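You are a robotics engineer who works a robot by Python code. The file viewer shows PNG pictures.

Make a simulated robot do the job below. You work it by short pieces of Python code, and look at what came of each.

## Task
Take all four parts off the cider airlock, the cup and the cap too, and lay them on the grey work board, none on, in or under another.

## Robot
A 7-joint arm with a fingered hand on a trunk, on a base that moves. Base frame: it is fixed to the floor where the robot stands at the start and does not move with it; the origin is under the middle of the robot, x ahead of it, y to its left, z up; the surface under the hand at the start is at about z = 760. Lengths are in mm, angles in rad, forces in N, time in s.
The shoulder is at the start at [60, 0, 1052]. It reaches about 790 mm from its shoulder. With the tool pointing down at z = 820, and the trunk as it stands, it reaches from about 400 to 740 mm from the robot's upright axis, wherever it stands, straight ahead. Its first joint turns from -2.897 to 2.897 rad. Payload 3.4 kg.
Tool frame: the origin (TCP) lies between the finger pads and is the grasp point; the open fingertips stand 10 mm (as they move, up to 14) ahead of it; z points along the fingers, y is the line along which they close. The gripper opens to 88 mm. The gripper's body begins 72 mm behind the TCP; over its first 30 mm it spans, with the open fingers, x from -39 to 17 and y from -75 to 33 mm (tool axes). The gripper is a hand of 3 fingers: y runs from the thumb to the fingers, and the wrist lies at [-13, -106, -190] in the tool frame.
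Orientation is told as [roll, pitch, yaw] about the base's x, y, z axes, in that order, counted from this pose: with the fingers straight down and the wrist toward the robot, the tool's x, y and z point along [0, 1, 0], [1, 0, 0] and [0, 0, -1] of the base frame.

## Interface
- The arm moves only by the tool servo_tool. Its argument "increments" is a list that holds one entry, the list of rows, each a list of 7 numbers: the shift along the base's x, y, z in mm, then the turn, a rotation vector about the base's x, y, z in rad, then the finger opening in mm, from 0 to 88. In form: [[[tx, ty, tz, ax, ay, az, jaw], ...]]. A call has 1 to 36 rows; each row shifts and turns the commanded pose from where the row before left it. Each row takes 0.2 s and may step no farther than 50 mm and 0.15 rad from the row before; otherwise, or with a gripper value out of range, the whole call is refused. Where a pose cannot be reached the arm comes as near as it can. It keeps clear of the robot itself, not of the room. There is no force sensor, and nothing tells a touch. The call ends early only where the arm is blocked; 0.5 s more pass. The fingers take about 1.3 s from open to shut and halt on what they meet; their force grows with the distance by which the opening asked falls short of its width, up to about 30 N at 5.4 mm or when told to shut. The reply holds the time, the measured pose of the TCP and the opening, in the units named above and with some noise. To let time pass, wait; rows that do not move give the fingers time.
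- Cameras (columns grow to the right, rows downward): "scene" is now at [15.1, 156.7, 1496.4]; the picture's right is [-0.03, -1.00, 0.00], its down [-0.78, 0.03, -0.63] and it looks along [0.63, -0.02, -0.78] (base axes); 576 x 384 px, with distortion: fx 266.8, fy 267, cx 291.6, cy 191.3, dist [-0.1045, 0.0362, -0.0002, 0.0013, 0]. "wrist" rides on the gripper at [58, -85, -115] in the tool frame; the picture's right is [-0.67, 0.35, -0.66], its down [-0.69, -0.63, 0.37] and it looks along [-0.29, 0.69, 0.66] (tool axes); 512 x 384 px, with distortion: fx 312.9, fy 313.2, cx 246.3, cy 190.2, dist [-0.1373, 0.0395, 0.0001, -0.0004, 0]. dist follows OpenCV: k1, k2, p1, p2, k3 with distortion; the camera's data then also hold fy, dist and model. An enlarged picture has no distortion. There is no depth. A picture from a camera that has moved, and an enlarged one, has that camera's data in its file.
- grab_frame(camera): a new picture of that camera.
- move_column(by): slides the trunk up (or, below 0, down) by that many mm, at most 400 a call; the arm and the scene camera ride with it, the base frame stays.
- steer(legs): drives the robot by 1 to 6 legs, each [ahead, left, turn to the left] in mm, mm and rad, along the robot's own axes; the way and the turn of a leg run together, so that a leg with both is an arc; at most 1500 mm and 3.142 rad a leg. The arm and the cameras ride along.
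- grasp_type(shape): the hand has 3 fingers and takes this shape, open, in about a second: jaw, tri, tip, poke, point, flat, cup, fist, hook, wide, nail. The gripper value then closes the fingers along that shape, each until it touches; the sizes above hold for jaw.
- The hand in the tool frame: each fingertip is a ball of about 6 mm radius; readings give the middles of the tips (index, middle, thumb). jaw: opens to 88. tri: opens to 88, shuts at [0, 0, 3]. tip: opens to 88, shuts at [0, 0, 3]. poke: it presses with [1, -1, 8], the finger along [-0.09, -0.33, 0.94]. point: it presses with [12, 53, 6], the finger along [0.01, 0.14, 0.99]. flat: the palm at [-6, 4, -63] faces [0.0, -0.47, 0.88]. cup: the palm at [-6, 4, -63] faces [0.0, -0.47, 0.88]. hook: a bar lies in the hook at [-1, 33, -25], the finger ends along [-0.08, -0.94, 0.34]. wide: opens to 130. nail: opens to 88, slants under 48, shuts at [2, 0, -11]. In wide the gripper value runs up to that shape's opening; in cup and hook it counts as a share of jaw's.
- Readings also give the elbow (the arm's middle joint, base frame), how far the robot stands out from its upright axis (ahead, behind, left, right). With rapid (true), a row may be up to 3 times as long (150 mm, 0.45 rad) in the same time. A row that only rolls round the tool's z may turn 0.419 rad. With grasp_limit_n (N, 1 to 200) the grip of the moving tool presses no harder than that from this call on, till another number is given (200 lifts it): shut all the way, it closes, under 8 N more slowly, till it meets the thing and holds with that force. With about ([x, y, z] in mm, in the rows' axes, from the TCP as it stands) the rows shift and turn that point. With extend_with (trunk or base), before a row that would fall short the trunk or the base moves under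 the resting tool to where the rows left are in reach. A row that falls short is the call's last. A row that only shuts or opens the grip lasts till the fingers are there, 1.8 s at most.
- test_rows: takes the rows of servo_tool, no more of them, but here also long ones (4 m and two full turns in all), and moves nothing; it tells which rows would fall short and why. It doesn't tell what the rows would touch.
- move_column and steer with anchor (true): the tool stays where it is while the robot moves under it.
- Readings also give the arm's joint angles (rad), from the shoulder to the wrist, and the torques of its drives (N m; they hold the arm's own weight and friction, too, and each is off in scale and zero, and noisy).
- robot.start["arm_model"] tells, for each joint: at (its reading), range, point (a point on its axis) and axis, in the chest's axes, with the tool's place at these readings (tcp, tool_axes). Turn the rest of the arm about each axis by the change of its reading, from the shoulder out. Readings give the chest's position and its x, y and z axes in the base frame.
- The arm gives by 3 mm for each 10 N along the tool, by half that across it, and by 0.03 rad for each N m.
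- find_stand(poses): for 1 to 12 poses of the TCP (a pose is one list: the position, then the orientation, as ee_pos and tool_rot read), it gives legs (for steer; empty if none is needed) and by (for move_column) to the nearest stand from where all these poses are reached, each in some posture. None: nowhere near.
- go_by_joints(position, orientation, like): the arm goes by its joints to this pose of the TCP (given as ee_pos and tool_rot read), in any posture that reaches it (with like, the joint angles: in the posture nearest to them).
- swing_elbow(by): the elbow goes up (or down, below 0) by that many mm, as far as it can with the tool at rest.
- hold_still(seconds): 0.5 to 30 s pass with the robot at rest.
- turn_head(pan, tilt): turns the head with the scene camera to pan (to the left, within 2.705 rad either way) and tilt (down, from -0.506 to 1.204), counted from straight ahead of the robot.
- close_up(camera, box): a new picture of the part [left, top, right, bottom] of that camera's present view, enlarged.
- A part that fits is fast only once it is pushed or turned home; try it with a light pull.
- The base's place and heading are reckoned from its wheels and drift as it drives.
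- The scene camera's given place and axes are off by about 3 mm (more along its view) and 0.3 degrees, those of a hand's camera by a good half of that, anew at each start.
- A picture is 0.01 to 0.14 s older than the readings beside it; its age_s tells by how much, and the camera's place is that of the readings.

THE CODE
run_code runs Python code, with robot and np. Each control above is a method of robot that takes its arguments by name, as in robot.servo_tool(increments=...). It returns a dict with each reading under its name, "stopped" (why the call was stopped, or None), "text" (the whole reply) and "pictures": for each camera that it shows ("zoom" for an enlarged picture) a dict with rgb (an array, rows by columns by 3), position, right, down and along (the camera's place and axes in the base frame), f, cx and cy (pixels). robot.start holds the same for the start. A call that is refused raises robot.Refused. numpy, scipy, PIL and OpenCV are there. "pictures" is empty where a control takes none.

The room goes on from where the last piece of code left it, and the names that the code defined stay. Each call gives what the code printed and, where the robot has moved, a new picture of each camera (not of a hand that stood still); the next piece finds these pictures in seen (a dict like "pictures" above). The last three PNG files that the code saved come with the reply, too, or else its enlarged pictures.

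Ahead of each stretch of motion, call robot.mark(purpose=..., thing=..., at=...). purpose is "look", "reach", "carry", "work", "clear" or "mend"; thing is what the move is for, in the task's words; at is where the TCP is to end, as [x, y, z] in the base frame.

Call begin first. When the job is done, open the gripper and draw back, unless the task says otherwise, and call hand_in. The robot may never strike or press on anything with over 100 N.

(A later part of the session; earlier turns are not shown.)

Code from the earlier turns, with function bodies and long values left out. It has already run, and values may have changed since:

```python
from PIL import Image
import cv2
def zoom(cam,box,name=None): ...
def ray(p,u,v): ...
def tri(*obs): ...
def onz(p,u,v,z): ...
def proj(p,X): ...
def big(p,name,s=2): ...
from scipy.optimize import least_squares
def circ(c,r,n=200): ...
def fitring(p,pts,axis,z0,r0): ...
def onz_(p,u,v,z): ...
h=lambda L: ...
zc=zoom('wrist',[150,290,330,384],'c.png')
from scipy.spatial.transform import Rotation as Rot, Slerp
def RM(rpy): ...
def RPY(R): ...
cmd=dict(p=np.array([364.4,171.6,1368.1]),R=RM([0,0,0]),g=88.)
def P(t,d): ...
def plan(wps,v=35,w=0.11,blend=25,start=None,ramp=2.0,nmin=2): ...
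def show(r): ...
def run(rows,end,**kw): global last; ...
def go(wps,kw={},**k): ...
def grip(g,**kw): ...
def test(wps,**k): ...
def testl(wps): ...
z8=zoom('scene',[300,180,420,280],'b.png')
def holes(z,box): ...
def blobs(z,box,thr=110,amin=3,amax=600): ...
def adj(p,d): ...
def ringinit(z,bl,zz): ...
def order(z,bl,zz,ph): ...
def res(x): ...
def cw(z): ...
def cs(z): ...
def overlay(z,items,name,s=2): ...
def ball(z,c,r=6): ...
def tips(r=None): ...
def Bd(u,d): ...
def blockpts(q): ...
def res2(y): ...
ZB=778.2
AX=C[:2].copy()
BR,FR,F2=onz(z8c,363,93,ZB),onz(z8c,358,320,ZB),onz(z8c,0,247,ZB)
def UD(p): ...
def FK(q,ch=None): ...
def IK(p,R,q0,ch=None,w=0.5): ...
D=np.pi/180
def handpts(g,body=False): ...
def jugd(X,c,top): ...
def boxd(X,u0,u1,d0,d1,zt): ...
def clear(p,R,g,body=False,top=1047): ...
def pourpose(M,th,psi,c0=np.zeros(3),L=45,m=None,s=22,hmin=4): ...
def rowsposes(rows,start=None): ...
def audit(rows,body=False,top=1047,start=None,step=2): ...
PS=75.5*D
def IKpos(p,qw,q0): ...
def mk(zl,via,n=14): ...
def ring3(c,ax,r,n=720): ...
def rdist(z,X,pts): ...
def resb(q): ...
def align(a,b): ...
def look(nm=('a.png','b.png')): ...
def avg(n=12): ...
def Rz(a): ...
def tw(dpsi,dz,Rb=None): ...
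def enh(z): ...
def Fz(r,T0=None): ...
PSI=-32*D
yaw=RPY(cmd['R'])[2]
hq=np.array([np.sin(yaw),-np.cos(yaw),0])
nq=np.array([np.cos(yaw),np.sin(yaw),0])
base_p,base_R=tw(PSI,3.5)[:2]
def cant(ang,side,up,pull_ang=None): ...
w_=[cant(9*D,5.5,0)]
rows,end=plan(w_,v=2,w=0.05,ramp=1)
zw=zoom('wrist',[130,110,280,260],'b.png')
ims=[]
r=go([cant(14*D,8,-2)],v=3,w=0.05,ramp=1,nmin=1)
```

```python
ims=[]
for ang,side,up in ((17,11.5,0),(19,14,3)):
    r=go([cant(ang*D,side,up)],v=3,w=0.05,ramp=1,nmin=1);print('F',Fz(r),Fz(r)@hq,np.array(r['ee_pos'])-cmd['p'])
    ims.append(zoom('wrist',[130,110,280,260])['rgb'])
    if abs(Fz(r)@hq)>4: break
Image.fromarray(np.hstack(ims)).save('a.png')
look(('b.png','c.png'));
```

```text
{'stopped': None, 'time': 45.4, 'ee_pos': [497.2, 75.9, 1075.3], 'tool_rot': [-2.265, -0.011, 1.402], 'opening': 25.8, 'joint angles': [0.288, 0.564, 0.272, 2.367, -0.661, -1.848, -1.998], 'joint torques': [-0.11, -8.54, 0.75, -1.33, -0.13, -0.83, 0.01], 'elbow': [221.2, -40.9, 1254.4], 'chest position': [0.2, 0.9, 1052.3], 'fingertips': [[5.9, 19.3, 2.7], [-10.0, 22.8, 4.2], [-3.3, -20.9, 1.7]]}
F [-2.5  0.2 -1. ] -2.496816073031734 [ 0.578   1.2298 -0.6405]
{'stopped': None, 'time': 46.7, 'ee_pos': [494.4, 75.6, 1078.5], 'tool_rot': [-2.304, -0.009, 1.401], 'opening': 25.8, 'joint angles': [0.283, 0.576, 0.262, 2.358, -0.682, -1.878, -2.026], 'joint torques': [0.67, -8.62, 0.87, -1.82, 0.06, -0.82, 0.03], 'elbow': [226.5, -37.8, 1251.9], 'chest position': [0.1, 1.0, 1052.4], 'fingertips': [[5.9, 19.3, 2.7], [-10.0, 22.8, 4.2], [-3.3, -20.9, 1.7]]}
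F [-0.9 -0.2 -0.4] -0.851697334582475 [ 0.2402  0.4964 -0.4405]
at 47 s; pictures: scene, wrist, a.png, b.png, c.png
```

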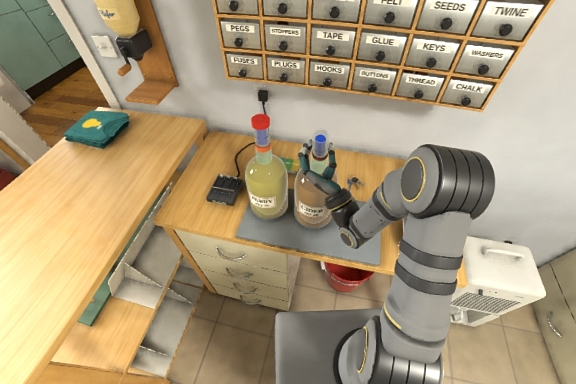

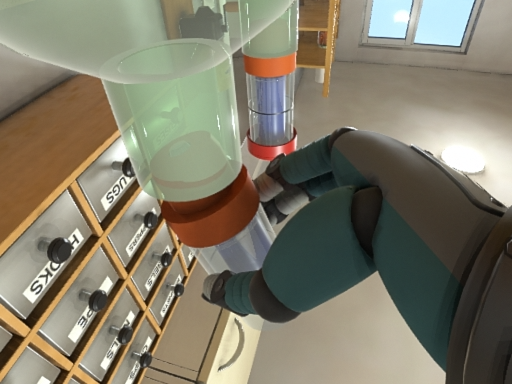

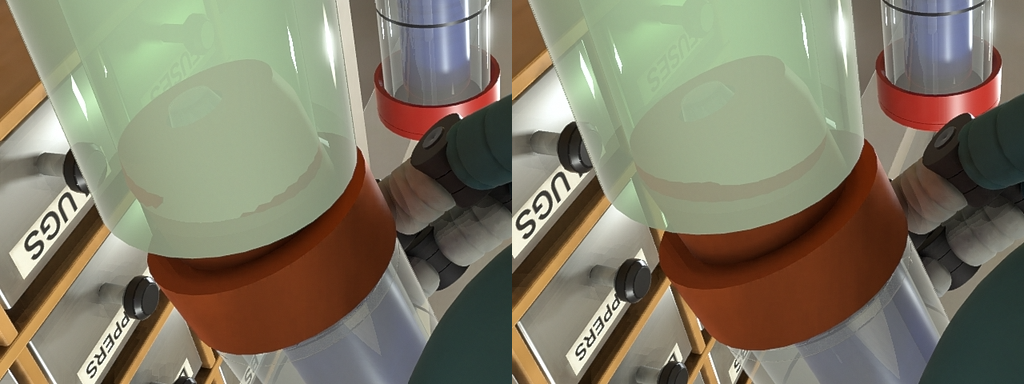

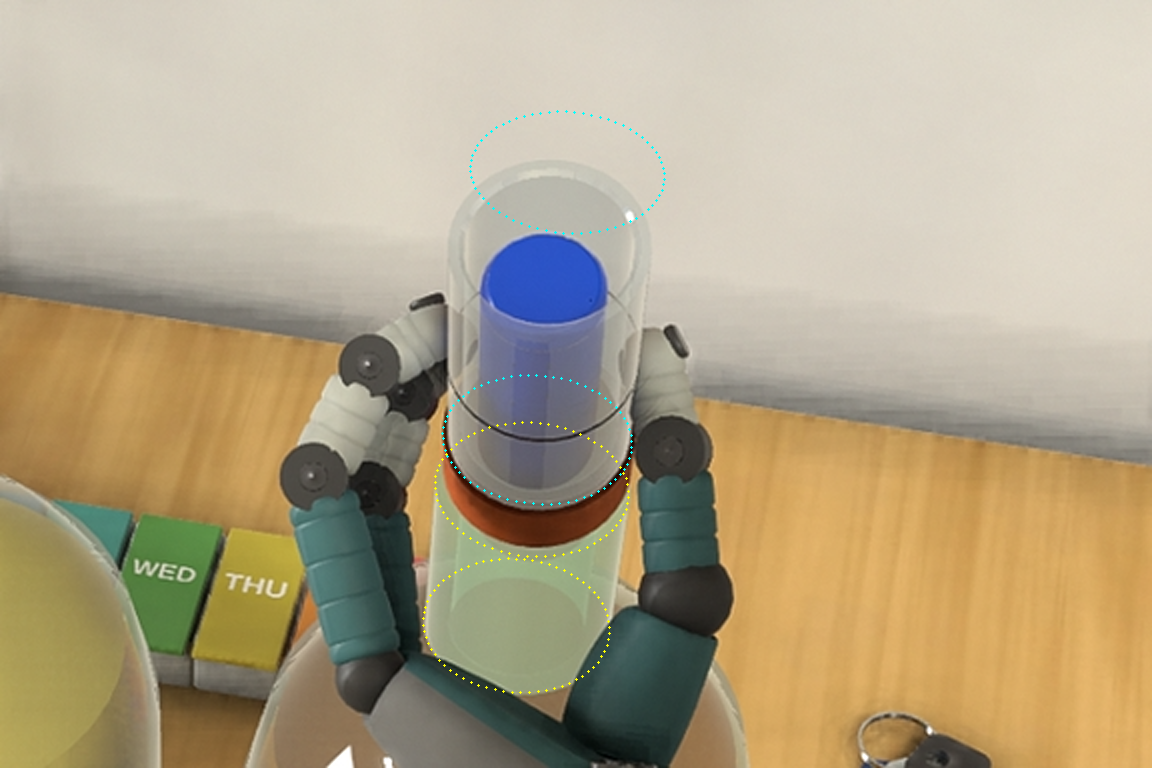

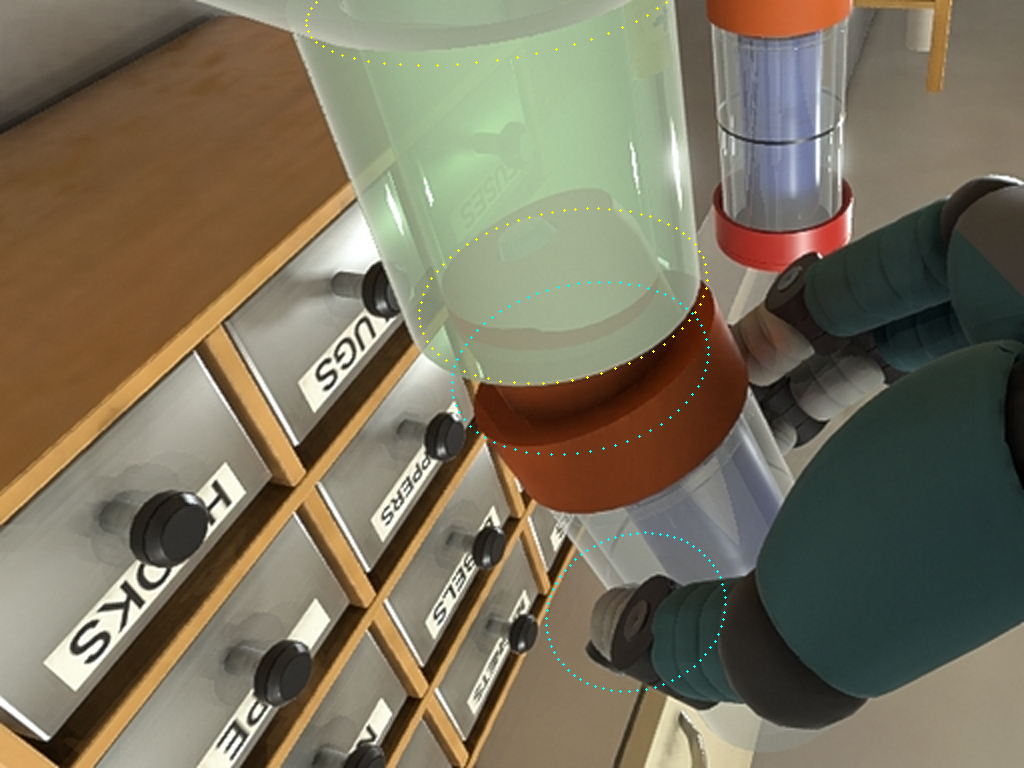

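```python
zK=zoom('wrist',[135,115,275,255]);big(zK,'a.png')
zL=zoom('scene',[300,120,345,165]);big(zL,'b.png')
zM=zoom('wrist',[170,220,310,345]);big(zM,'c.png')
rK=last
```

```text
at 47 s; pictures: a.png, b.png, c.png
```

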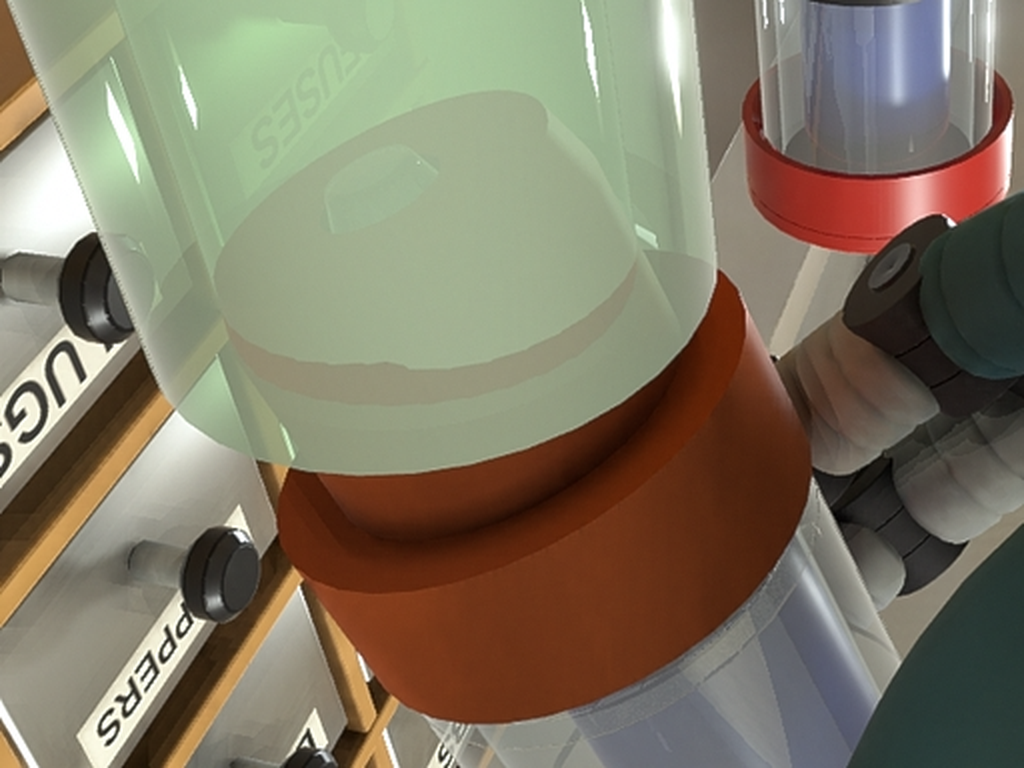

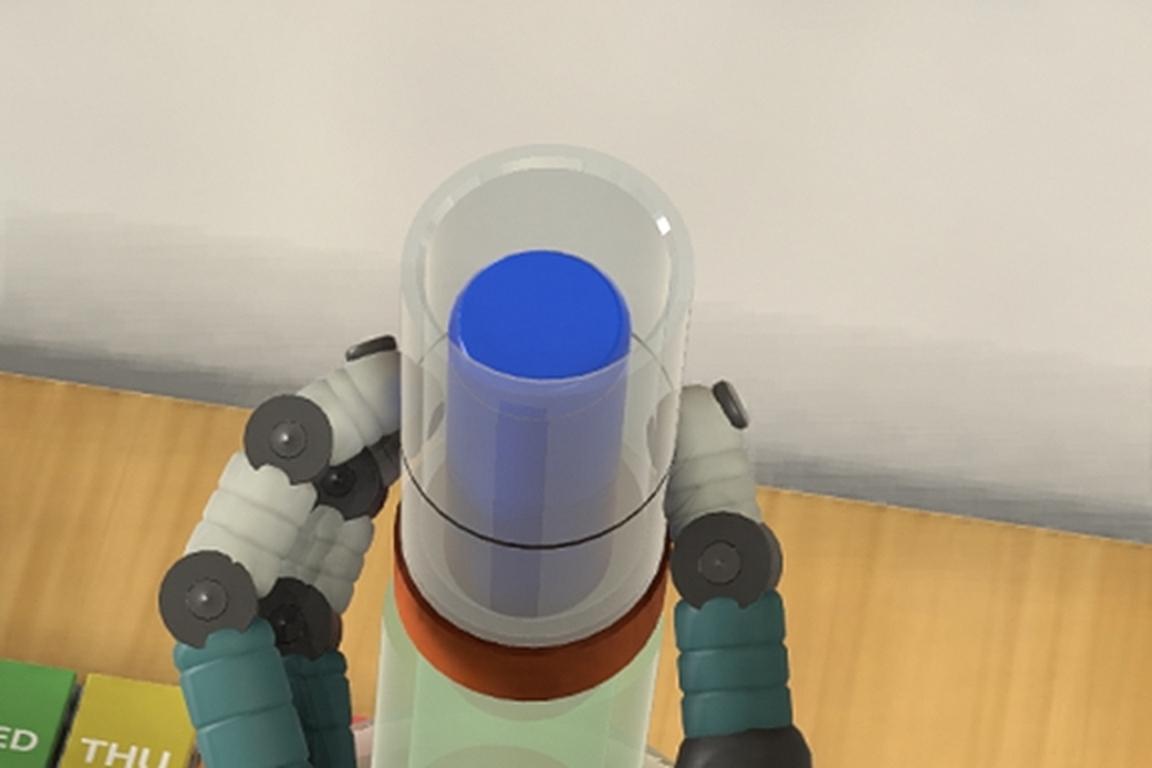

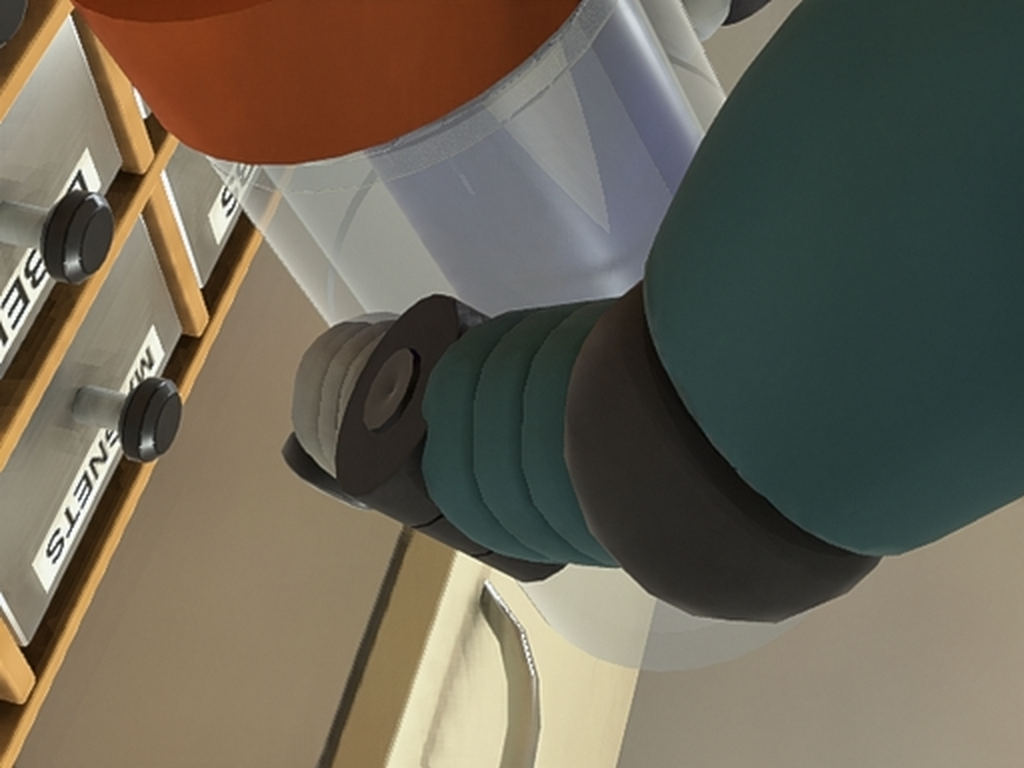

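```python
GEO=dict(pb=(-34.5,13.2),fb=(-14.4,20),ft=(0,20),rim=(69.8,18.8),line=(30.4,18.9))
def fitbody(obs,c0,ax0):
    ax0=np.array(ax0,float)/np.linalg.norm(ax0);e1=np.cross(ax0,[0.3,1,0.1]);e1/=np.linalg.norm(e1);e2=np.cross(ax0,e1)
    def un(q): a=ax0+q[3]*e1+q[4]*e2;return q[:3],a/np.linalg.norm(a)
    def f(q):
        c,ax=un(q);out=[]
        for z,k,pts in obs: out+=rdist(z,ring3(c+ax*GEO[k][0],ax,GEO[k][1]),pts)
        return np.array(out)
    s=least_squares(f,[*c0,0,0],loss='soft_l1');print('fit',np.abs(s.fun).max().round(1),np.sqrt(np.diag(np.linalg.inv(s.jac.T@s.jac))));return un(s.x)
zKc=cw(zK);zLc=cs(zL);zMc=cw(zM)
obsW=[(zKc,'pb',h([(214,280),(240,222),(350,138),(460,96),(525,93),(546,112)])),
     (zKc,'fb',h([(290,472),(277,520),(300,572),(370,592),(480,568),(610,492),(705,405),(745,325),(730,277)])),
     (zKc,'ft',h([(395,705),(470,723),(580,704),(690,650),(775,568),(811,475)])),
     (zMc,'rim',h([(560,633),(650,670),(740,658),(800,625)]))]
obsS=[(zLc,'rim',h([(402,265),(440,183),(548,143),(650,178),(694,265)])),(zLc,'line',h([(408,470),(460,528),(540,548),(610,532),(665,480)])),(zLc,'fb',h([(430,660),(480,692),(535,701),(600,684),(645,645)]))]
pK=np.array(rK['ee_pos']);RK=RM(rK['tool_rot'])
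for o in (obsW,obsW+obsS):
    c,ax=fitbody(o,[502,74,1056],[-0.27,0.05,1]);cT=RK.T@(c-pK);aT=RK.T@ax;print(c,ax,cT,aT,np.degrees(np.arctan2(aT[2],-aT[0])))
```

```text
fit 3.8 [0.129  0.1284 0.1707 0.0026 0.0021]
[ 499.383    72.457  1056.6069] [-0.3293  0.0755  0.9412] [ 19.8939  -2.4527 -10.594 ] [-0.9249  0.0273  0.3792] 22.290325332249456
fit 5.1 [0.0788 0.096  0.1012 0.003  0.0024]
[ 499.5464   72.6977 1056.8512] [-0.3294  0.0768  0.941 ] [ 19.7948  -2.1856 -10.3426] [-0.9251  0.0285  0.3787] 22.265781434376358
at 47 s; pictures: none, as the robot has not moved
```

```python
a_=22.3*D;mT=aT.copy();c0=cT+22.3*aT;Lr=47.5
_hp=handpts
def handpts(g,body=False):
    S=_hp(g,False)
    if body: S=np.vstack([S]+[[*(c0+l*mT),r] for l,r in ((28,19),(0,19),(-29,20),(-44,15))])
    return S
def pp(th,s,M,psi=PS,hmin=4): return pourpose(M,th*D,psi,c0=c0,L=Lr,m=mT,s=s,hmin=hmin)
M=Bd(50,110)
p0,Rp0=pp(-4,35,M,hmin=16);print(p0,UD(p0))
pc_=cmd['p'].copy()
wB=[(pc_+[-4,1,32],RM([-126*D,0,80.3*D]),0),([500,10,1112],RM([-116*D,0,84*D]),0),([490,-85,1060],RM([-88*D,0,90*D]),0),([425,-90,930],RM([-52*D,0,84*D]),0),(p0+[6,-3,35],RM([-32*D,0,PS]),0),(p0,Rp0,0)]
rowsB,endB=plan(wB,v=30,w=0.12,blend=25,ramp=2.5);print(len(rowsB));audit(rowsB,True,top=1032)
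print(robot.test_rows(increments=[rowsB])['text'])
```

```text
[360.8814 -64.6583 807.7437] [49. 27.]
21
i p ['jug', 'perry', 'blk', 'cap', 'vac', 'brd'] wdist
[[   0  493   75 1085   -5   84  130  162  126  136  278]
 [   2  493   58 1111   21  102  167  193  140  185  256]
 [   4  499    4 1107   43  151  177  195  121  199  264]
 [   6  495  -39 1085   60  191  195  199   95  198  277]
 [   8  489  -79 1060   93  220  191  211   86  198  303]
 [  10  468  -87 1017   87  220  159  177   72  183  292]
 [  12  445  -88  970   79  220  132  147   67  167  282]
 [  14  421  -88  924   80  219  110  123   63  134  276]
 [  16  390  -77  878   84  219   80   93   48   88  257]
 [  18  365  -67  830   92  221   72   77   38   40  252]
 [  20  361  -65  808   92  220   73   73   31   18  262]]
every row is in reach
fingertips at the last pose, as now bent (base frame): [[363.0, -45.0, 802.0], [377.0, -45.0, 809.0], [360.0, -86.0, 807.0]]
at 47 s; pictures: scene, wrist
```

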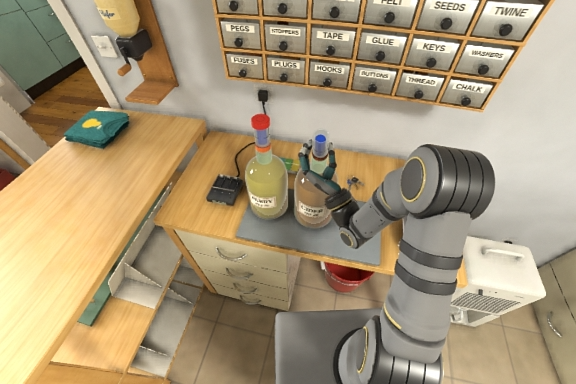

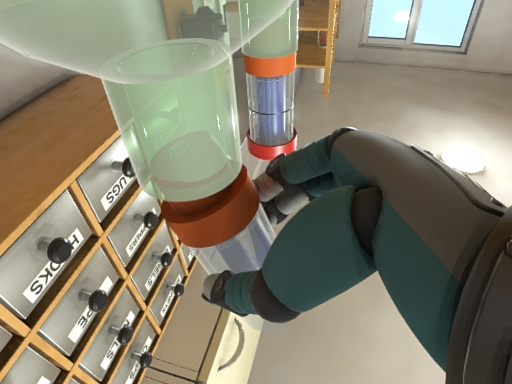

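```python
wB[0]=(pc_+[0,0,38],cmd['R'],0);wB[1]=([500,10,1116],RM([-118*D,0,84*D]),0)
rowsB,endB=plan(wB,v=30,w=0.12,blend=19,ramp=2.5)
t=robot.test_rows(increments=[rowsB])['text'];print(len(rowsB),t)
robot.mark(purpose='carry',thing='cup of the cider airlock, inside the body',at=[float(v) for v in p0])
if t.startswith('every'): run(rowsB,endB)
zs=zoom('scene',[325,200,410,285],'a.png')
```

```text
21 every row is in reach
fingertips at the last pose, as now bent (base frame): [[363.0, -45.0, 802.0], [377.0, -45.0, 808.0], [360.0, -86.0, 806.0]]
{'stopped': None, 'time': 51.4, 'ee_pos': [360.1, -66.8, 807.2], 'tool_rot': [-0.458, -0.001, 1.32], 'opening': 25.9, 'joint angles': [0.527, 0.433, -0.112, 2.45, -1.669, -0.813, -0.321], 'joint torques': [0.55, -6.99, -0.09, -1.74, 0.21, -0.46, 0.09], 'elbow': [179.2, -72.0, 1272.1], 'chest position': [-0.3, 0.7, 1052.4], 'fingertips': [[5.9, 19.3, 2.7], [-10.0, 22.8, 4.2], [-3.3, -20.9, 1.7]]}
at 52 s; pictures: scene, wrist, a.png
```

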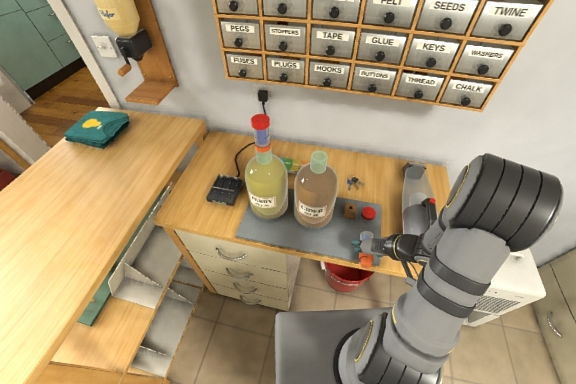

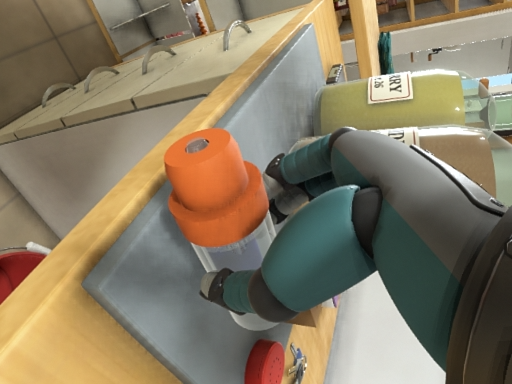

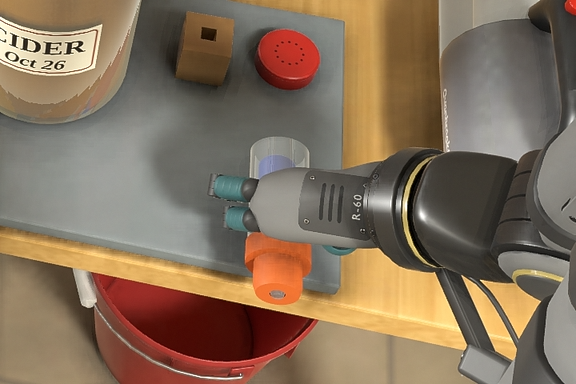

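```python
wN=seen['wrist'];sN=seen['scene']
zN=zoom('wrist',[50,250,130,320]);big(zN,'a.png')
zO=zoom('scene',[390,150,470,290],'b.png')
print('button',tri((cw(zc),290,355),(cs(sN),432,202.5)))
print('corner',tri((cw(wN),83,286),(cs(z8),358,320)),FR)
```

```text
button (array([ 448.6, -258.6,  903.4]), [2.1, 2.1])
corner (array([ 326.1, -108.9,  766.3]), [1.6, 1.6]) [ 322.6 -105.6  778.2]
at 52 s; pictures: a.png, b.png
```

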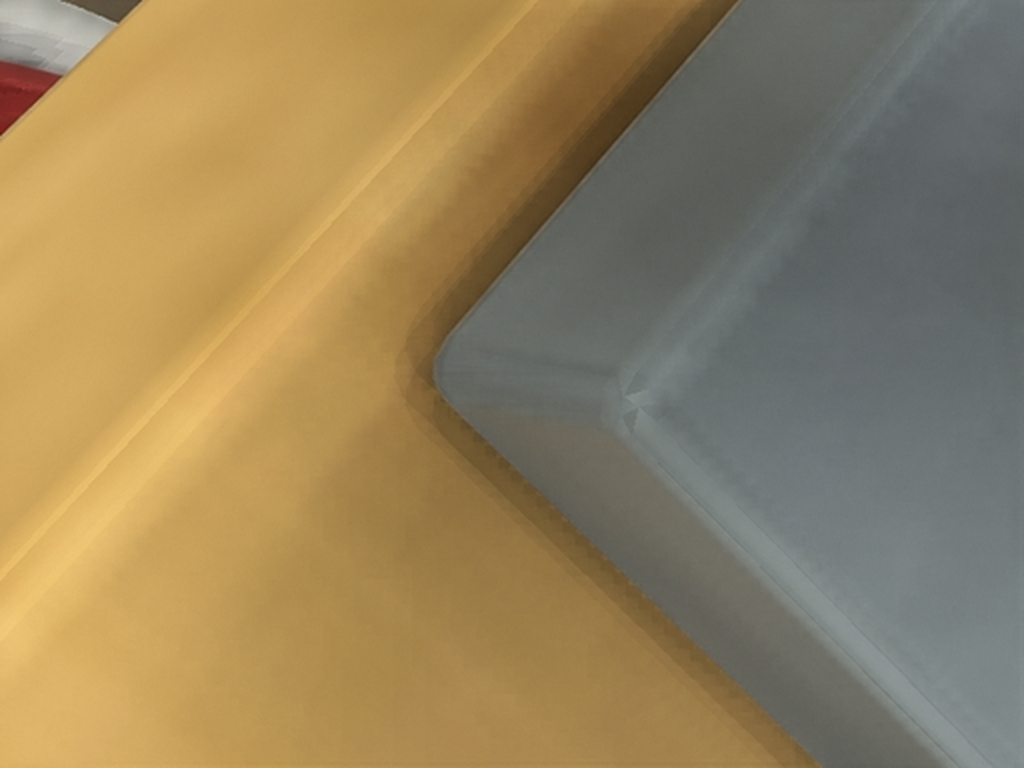

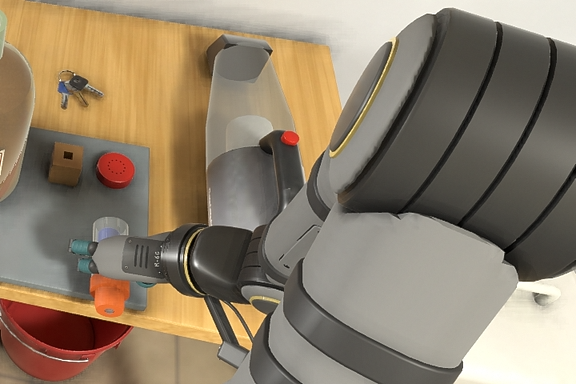

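```python
print('top corner',tri((cw(zN),315,202),(cs(z8),358,320)),'bottom',tri((cw(zN),217,190),(cs(z8),357,325)))
print(cmd['p'],RPY(cmd['R']),last['ee_pos'],last['time'])
wC=[(*pp(1,35,M,hmin=6),0),(*pp(8,35,M),0),(*pp(15,35,M),0),(*pp(23,35,M),0)]
for p,R,g in wC: print(p.round(1),UD(p),{k:round(v) for k,v in clear(p,R,39,True,1032).items()})
rowsC,endC=plan(wC,v=10,w=0.11,blend=3,ramp=1);print(len(rowsC),robot.test_rows(increments=[rowsC])['text'])
```

```text
top corner (array([ 324.5, -107.1,  775.5]), [0.9, 0.9]) bottom (array([ 323.9, -108.4,  765.8]), [0.0, 0.0])
[360.8814 -64.6583 807.7437] [-0.459   0.      1.3177] [360.1, -66.8, 807.2] 51.4
[361.7 -64.9 801.9] [49. 28.] {'jug': 90, 'perry': 219, 'blk': 72, 'cap': 71, 'vac': 27, 'brd': 13}
[363.9 -65.4 805.6] [49. 30.] {'jug': 85, 'perry': 217, 'blk': 70, 'cap': 69, 'vac': 22, 'brd': 17}
[367.2 -66.3 811. ] [49. 33.] {'jug': 81, 'perry': 214, 'blk': 68, 'cap': 66, 'vac': 22, 'brd': 23}
[372.3 -67.6 821.4] [49. 39.] {'jug': 75, 'perry': 211, 'blk': 64, 'cap': 63, 'vac': 26, 'brd': 34}
6 every row is in reach
fingertips at the last pose, as now bent (base frame): [[372.0, -48.0, 818.0], [387.0, -49.0, 817.0], [369.0, -88.0, 818.0]]
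at 52 s; pictures: scene, wrist
```

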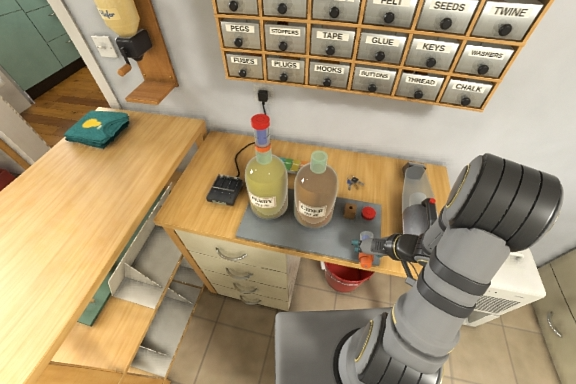

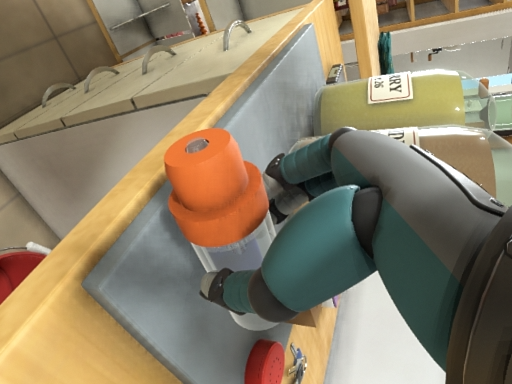

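```python
robot.mark(purpose='work',thing='cup of the cider airlock, tipped out of the body',at=[float(v) for v in endC['p']])
run(rowsC,endC)
zs=zoom('scene',[335,200,400,275],'a.png');zw=zoom('wrist',[170,220,340,384],'b.png')
```

```text
{'stopped': None, 'time': 54.0, 'ee_pos': [374.1, -68.8, 821.8], 'tool_rot': [0.009, 0.001, 1.323], 'opening': 25.8, 'joint angles': [0.319, 0.534, -0.222, 2.084, -2.229, -0.995, 0.604], 'joint torques': [0.22, -8.66, -0.31, -2.89, 0.27, -0.37, 0.13], 'elbow': [211.7, -59.1, 1256.2], 'chest position': [-0.1, 0.7, 1052.4], 'fingertips': [[5.9, 19.3, 2.7], [-8.1, 23.2, 3.1], [-3.3, -20.9, 1.7]]}
at 54 s; pictures: scene, wrist, a.png, b.png
```

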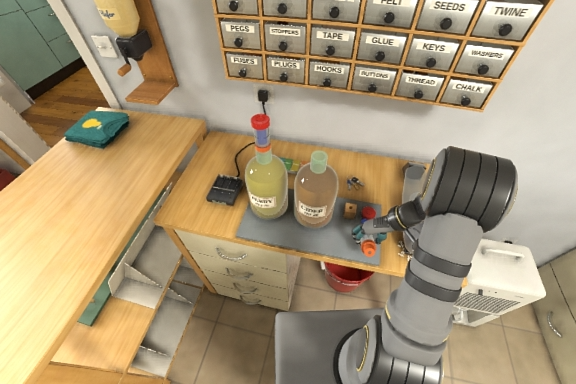

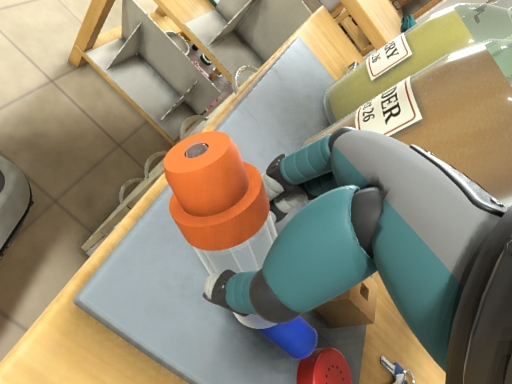

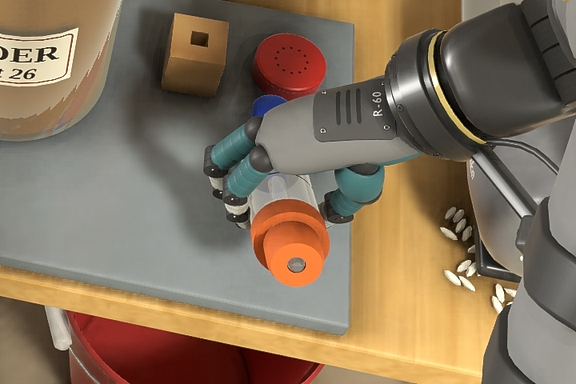

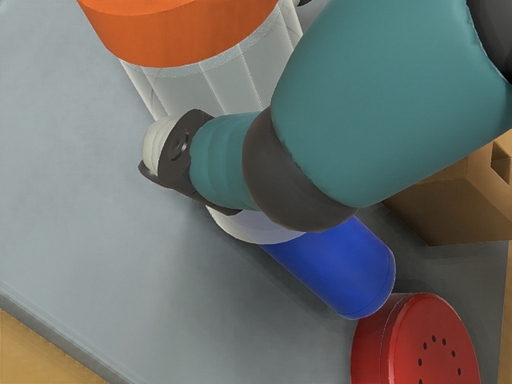

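```python
zsc=cs(zs);zwc=cw(zw)
ptsW=[(385,243),(395,265),(391,292),(375,312),(355,319)];ptsS=[(251,108),(257,99),(270,95),(283,99)]
pm=np.array(last['ee_pos']);Rm=RM(last['tool_rot']);rim=pm+Rm@(c0+Lr*mT);print('rim',rim.round(1),UD(rim))
def f(q):
    ax=np.array([np.cos(q[4])*np.cos(q[3]),np.cos(q[4])*np.sin(q[3]),-np.sin(q[4])]);X=ring3(q[:3],ax,11.6)
    out=rdist(zwc,X,ptsW)+rdist(zsc,X,ptsS)
    for u,v in [(265,250),(335,310),(360,220)]:
        o,d=ray(zwc,u,v);n=np.cross(d,ax);n/=np.linalg.norm(n);out.append(3*(abs((q[:3]-o)@n)-11.8))
    return out
s=least_squares(f,[455,-85,790,-0.25,0.2]);q=s.x;ax=np.array([np.cos(q[4])*np.cos(q[3]),np.cos(q[4])*np.sin(q[3]),-np.sin(q[4])])
print(q,UD(q[:3]),np.abs(s.fun).max(),'rear',(q[:3]-59*ax).round(1),UD(q[:3]-59*ax))
```

```text
rim [417.3 -80.  805.3] [49. 85.]
[463.8501 -88.4669 789.159   -0.1951   0.1125] [ 52. 132.] 1.4025914653643081 rear [406.3 -77.1 795.8] [49. 74.]
at 54 s; pictures: none, as the robot has not moved
```

```python
def lippose(th,u,d,hl,psi=PS):
    th*=D;R=RM([th-a_,0,psi]);hd=np.array([np.sin(psi),-np.cos(psi),0]);dn=-np.sin(th)*hd-np.cos(th)*np.array([0,0,1.])
    return np.r_[Bd(u,d),ZB+hl]-(R@(c0+Lr*mT)+19*dn),R
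e_=np.array(last['ee_pos'])-cmd['p'];print(e_)
wD=[(*lippose(15,51,76,2.5),0),(*lippose(12,51,66,2),0),(*lippose(12,51,54,3),0)]
for p,R,g in wD: print(p.round(1),UD(p),{k:round(v) for k,v in clear(p,R,39,True,1032).items()})
rowsD,endD=plan(wD,v=5,w=0.05,blend=4,ramp=1.5);t=robot.test_rows(increments=[rowsD])['text'];print(len(rowsD),t)
if t.startswith('every'): run(rowsD,endD)
zs=zoom('scene',[335,200,400,275],'a.png');zw=zoom('wrist',[170,220,340,384],'b.png')
```

```text
[ 1.7661 -1.1799  0.4222]
[368.8 -64.6 809.3] [51. 34.] {'jug': 78, 'perry': 212, 'blk': 66, 'cap': 65, 'vac': 21, 'brd': 21}
[357.7 -61.8 806.6] [51. 23.] {'jug': 87, 'perry': 216, 'blk': 76, 'cap': 76, 'vac': 24, 'brd': 18}
[346.1 -58.8 807.6] [51. 11.] {'jug': 94, 'perry': 221, 'blk': 87, 'cap': 88, 'vac': 29, 'brd': 19}
10 every row is in reach
fingertips at the last pose, as now bent (base frame): [[346.0, -39.0, 803.0], [361.0, -39.0, 805.0], [345.0, -80.0, 805.0]]
{'stopped': None, 'time': 56.3, 'ee_pos': [348.1, -58.7, 806.3], 'tool_rot': [-0.178, 0.003, 1.319], 'opening': 25.8, 'joint angles': [0.447, 0.447, -0.127, 2.328, -2.021, -0.819, 0.22], 'joint torques': [0.62, -7.89, -0.14, -1.76, 0.16, -0.41, 0.09], 'elbow': [187.4, -65.7, 1270.3], 'chest position': [-0.3, 0.7, 1052.1], 'fingertips': [[5.9, 19.3, 2.7], [-8.1, 23.2, 3.1], [-1.7, -21.6, 2.1]]}
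at 56 s; pictures: scene, wrist, a.png, b.png
```

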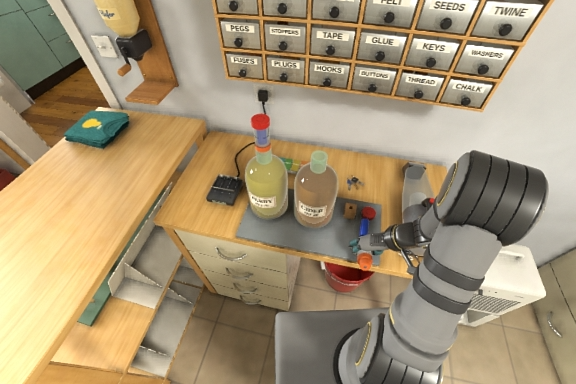

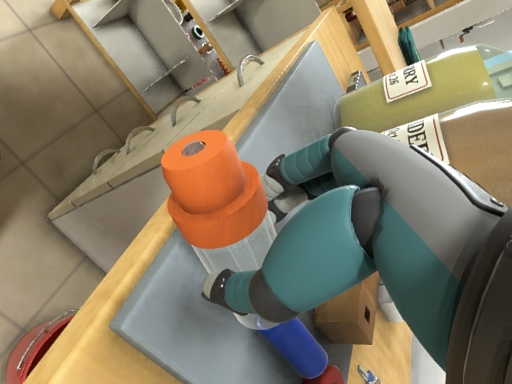

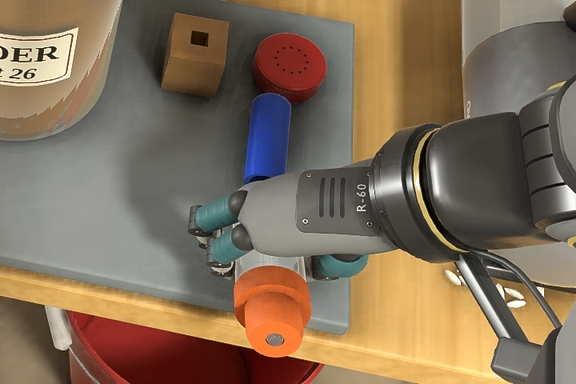

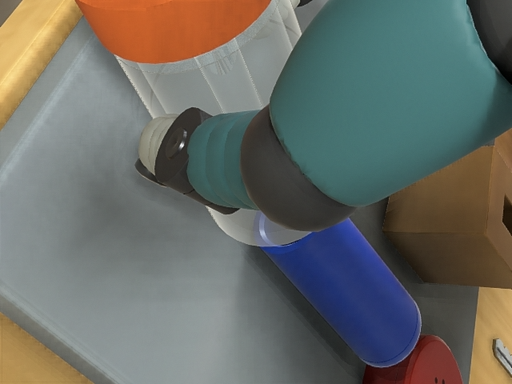

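```python
zK=zoom('wrist',[135,115,275,255]);big(zK,'a.png');zM=zoom('wrist',[170,220,310,345]);big(zM,'b.png');rK=last
```

```text
at 56 s; pictures: a.png, b.png
```

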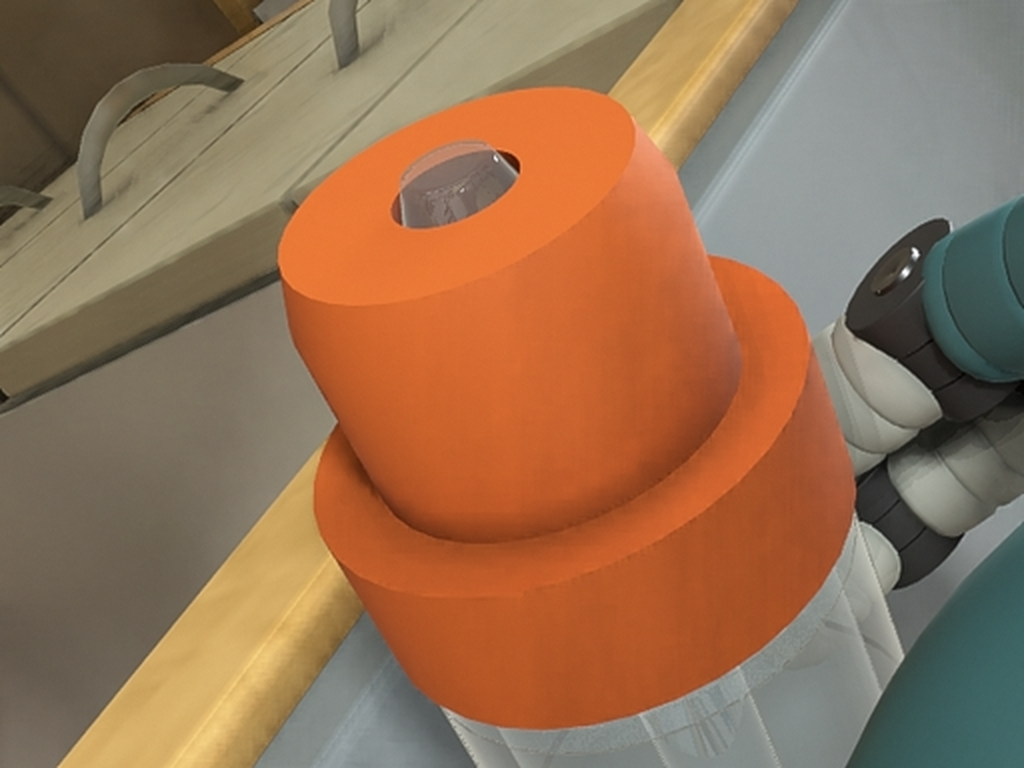

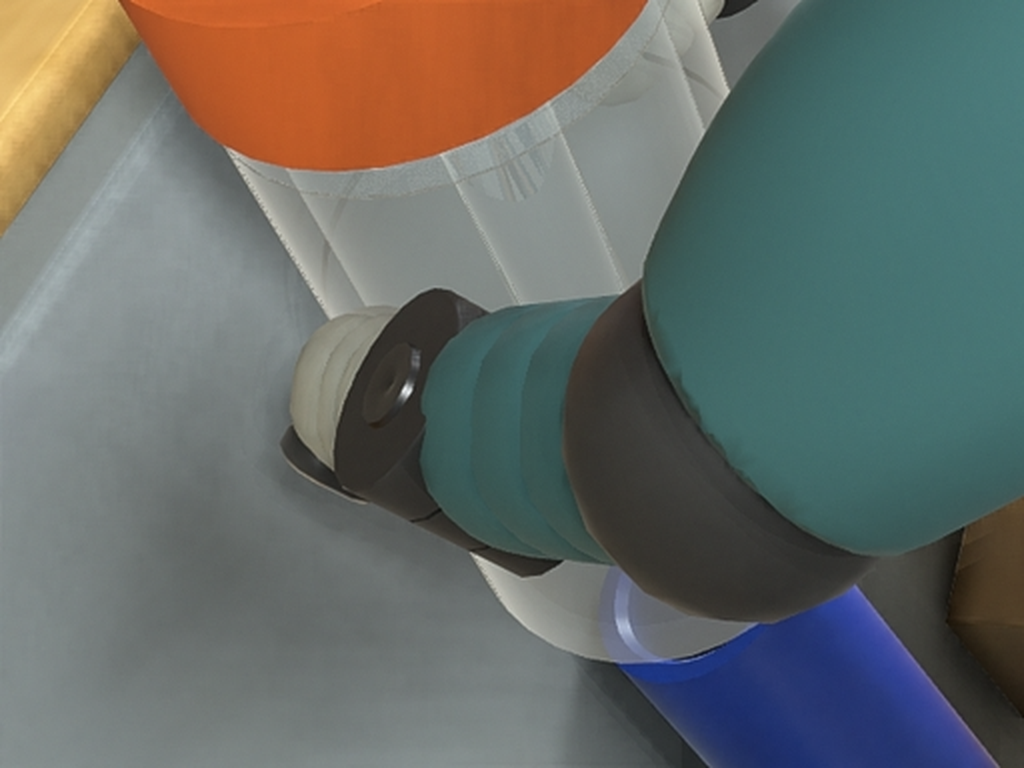

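```python
zKc=cw(zK);zMc=cw(zM)
obsW=[(zKc,'pb',h([(278,260),(305,200),(400,130),(500,93),(570,87),(625,105),(635,140),(590,212),(480,280),(380,304),(300,296)])),
     (zKc,'fb',h([(335,428),(314,490),(335,555),(400,592),(500,598),(620,558),(730,485),(795,405),(810,345),(780,285),(720,257)])),
     (zKc,'ft',h([(430,700),(520,729),(630,715),(740,665),(825,585),(856,500)])),
     (zMc,'rim',h([(515,620),(570,652),(640,662),(710,651),(760,625)]))]
pK=np.array(rK['ee_pos']);RK=RM(rK['tool_rot'])
c,ax=fitbody(obsW,pK+RK@cT,RK@aT);cT=RK.T@(c-pK);aT=RK.T@ax;print(c,ax,cT,aT,np.degrees(np.arctan2(aT[2],-aT[0])))
a_=np.arctan2(aT[2],-aT[0]);mT=aT.copy();c0=cT+22.3*aT
YS=105*D
Rs=RM([-np.pi/2-a_,0,YS]);Rs=align(Rs@aT,[0,0,1])@Rs;seatp=np.r_[AX,1046.9]-Rs@cT;print(seatp,RPY(Rs))
wE=[(cmd['p']+[4,-4,40],RM([-18*D,0,PS]),0),([420,-90,935],RM([-50*D,0,86*D]),0),([490,-80,1065],RM([-95*D,0,98*D]),0),(seatp+[-3,-25,52],Rs,0),(seatp+[0,0,48],Rs,0),(seatp+[0,0,29],Rs,0)]
rowsE,endE=plan(wE,v=30,w=0.12,blend=25,ramp=2.5);print(len(rowsE));audit(rowsE,True,top=1032)
print(robot.test_rows(increments=[rowsE])['text'])
```

```text
fit 2.3 [0.1085 0.1079 0.1523 0.0027 0.0019]
[327.3932 -54.5712 817.5199] [ 0.9269 -0.205  -0.3143] [ 18.7634  -1.194  -14.7721] [-0.8782  0.0334  0.4772] 28.519442695257844
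[ 511.3609   73.5543 1070.4664] [-2.0686 -0.0334  1.8326]
22
i p ['jug', 'perry', 'blk', 'cap', 'vac', 'brd'] wdist
[[   0  347  -59  813   95  221   87   89   29   25  287]
 [   2  356  -65  855   95  223   86   94   53   66  268]
 [   4  384  -76  890   87  221   89  103   53  100  271]
 [   6  412  -87  925   84  223  113  130   63  135  281]
 [   8  435  -88  962   81  224  135  150   69  167  288]
 [  10  455  -85 1000   83  222  154  171   64  173  298]
 [  12  475  -82 1037   95  224  176  195   70  182  315]
 [  14  492  -65 1071   88  216  200  194   79  191  327]
 [  16  500  -12 1095   55  178  176  185  100  195  318]
 [  18  507   41 1119   28  125  167  189  108  203  321]
 [  20  511   74 1105   13   92  151  178  108  187  320]
 [  21  511   74 1099    7   92  146  172  104  182  321]]
every row is in reach
fingertips at the last pose, as now bent (base frame): [[512.0, 93.0, 1095.0], [505.0, 95.0, 1107.0], [518.0, 53.0, 1100.0]]
at 56 s; pictures: scene, wrist
```

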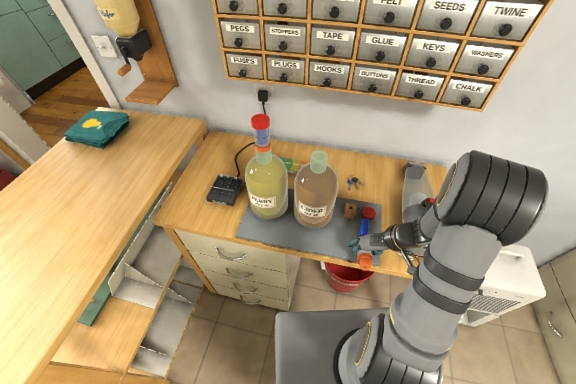

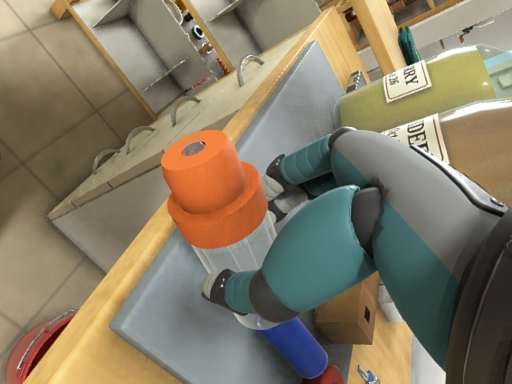

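```python
wE[0]=(cmd['p']+[0,0,42],RM([-16*D,0,PS]),0)
rowsE,endE=plan(wE,v=30,w=0.12,blend=25,ramp=2.5)
t=robot.test_rows(increments=[rowsE])['text'];print(t)
robot.mark(purpose='mend',thing='body and bung back on the cider jug, to grip the bung',at=[float(v) for v in seatp])
if t.startswith('every'): run(rowsE,endE)
zs=zoom('scene',[298,115,348,180]);zw=zoom('wrist',[40,30,280,260])
it=[(circ([*AX,1032.5],20.8,70),(255,255,0)),(circ([*AX,1032.5],15.5,70),(255,255,0)),(circ([*AX,1041.4],13.2,70),(0,255,255)),(circ([*AX,1061.5],20,70),(0,255,255)),(circ([*AX,1075.9],20,70),(0,255,255)),(circ([*AX,1145.6],18.8,70),(0,255,255))]
overlay(cs(zs),it,'a.png');overlay(cw(zw),it,'b.png')
```

```text
every row is in reach
fingertips at the last pose, as now bent (base frame): [[513.0, 94.0, 1095.0], [505.0, 95.0, 1108.0], [518.0, 54.0, 1100.0]]
{'stopped': None, 'time': 61.7, 'ee_pos': [511.0, 72.1, 1099.3], 'tool_rot': [-2.066, -0.034, 1.831], 'opening': 25.7, 'joint angles': [0.398, 0.442, 0.18, 2.21, -1.093, -1.703, -1.421], 'joint torques': [0.48, -8.45, 0.73, -3.08, 0.28, -0.66, 0.12], 'elbow': [193.9, -47.1, 1271.9], 'chest position': [-0.1, 0.8, 1052.1], 'fingertips': [[5.0, 18.8, 3.0], [-10.4, 23.5, 2.9], [-3.2, -21.3, 1.7]]}
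at 62 s; pictures: scene, wrist, a.png, b.png
```

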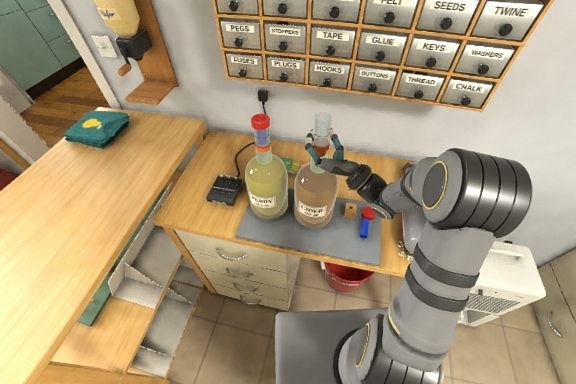

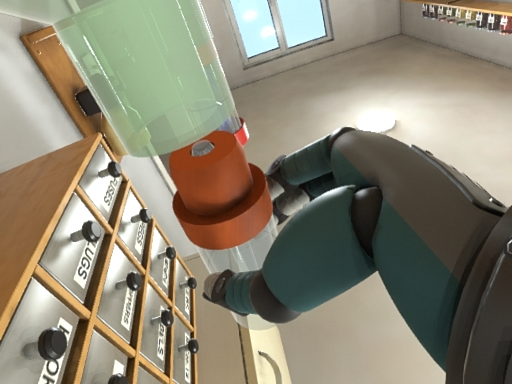

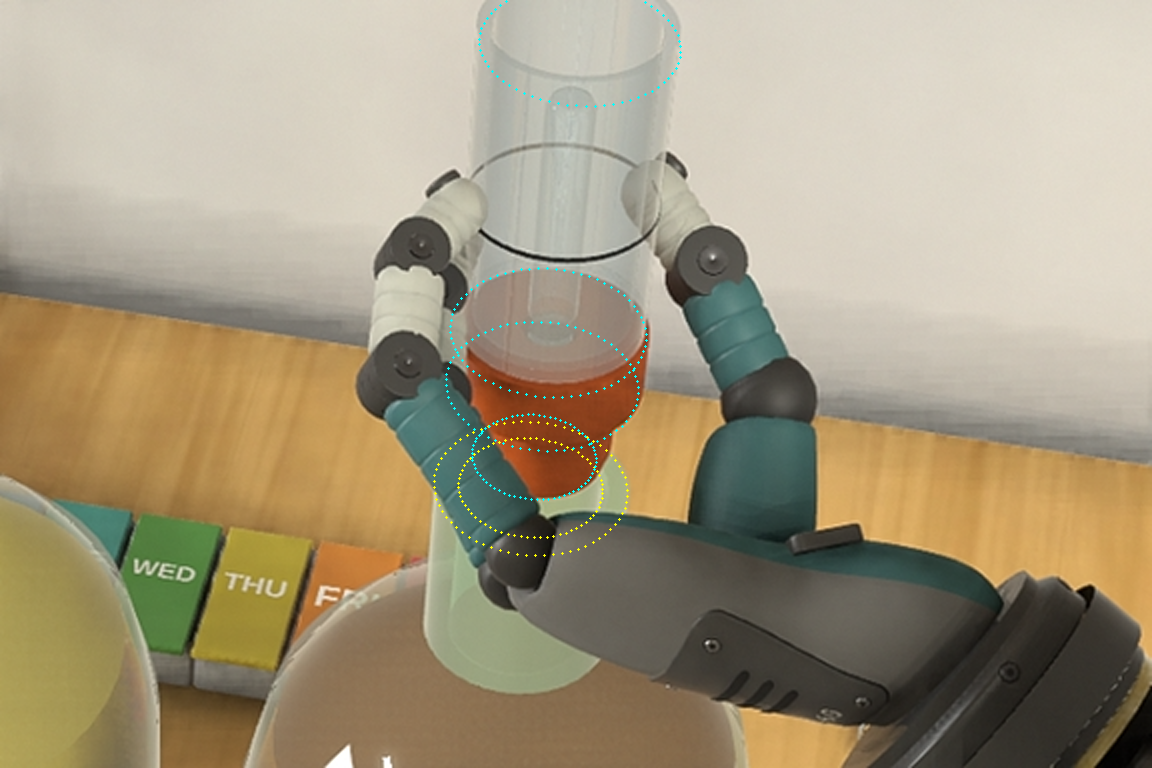

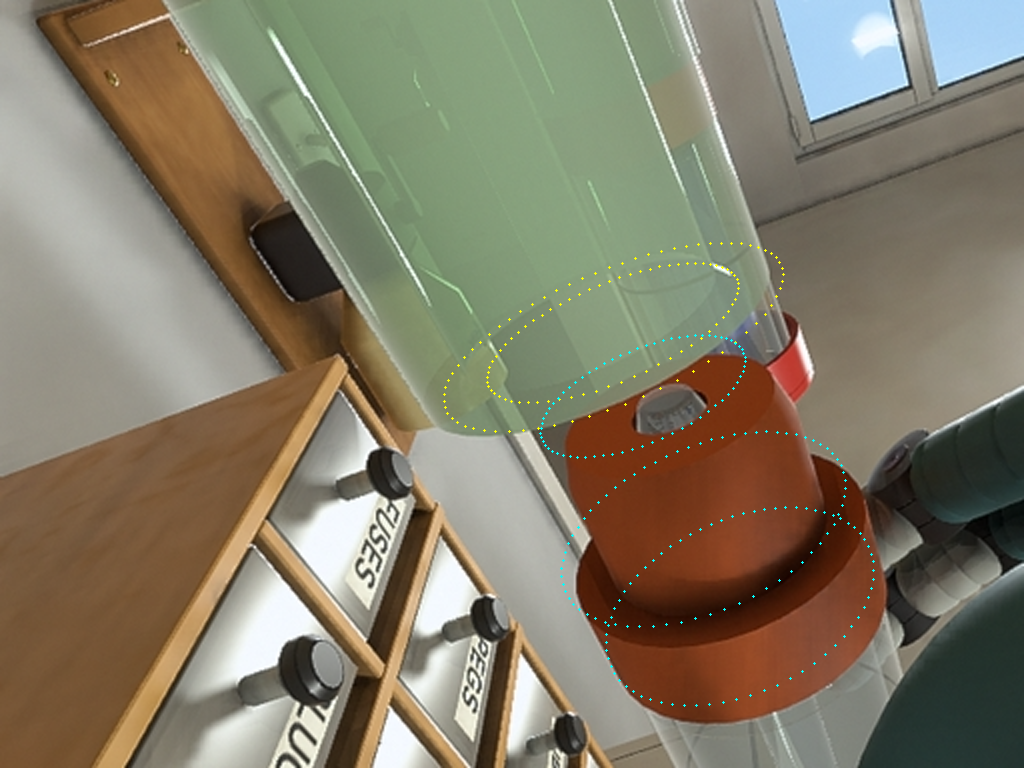

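```python
def orange_edges(z,minsat=0.62):
    im=z['rgb'].astype(float);hsv=cv2.cvtColor(z['rgb'],cv2.COLOR_RGB2HSV).astype(float)
    m=((hsv[...,0]<13)&(hsv[...,0]>3)&(hsv[...,1]>255*minsat)).astype(np.uint8)
    n,lab,st,ce=cv2.connectedComponentsWithStats(m);i=1+np.argmax(st[1:,4]);return (lab==i)
zK=zoom('wrist',[135,115,275,255]);big(zK,'a.png');zM=zoom('wrist',[170,220,310,345]);big(zM,'b.png');rK=last
zL=zoom('scene',[300,105,345,160]);big(zL,'c.png')
```

```text
at 62 s; pictures: a.png, b.png, c.png
```

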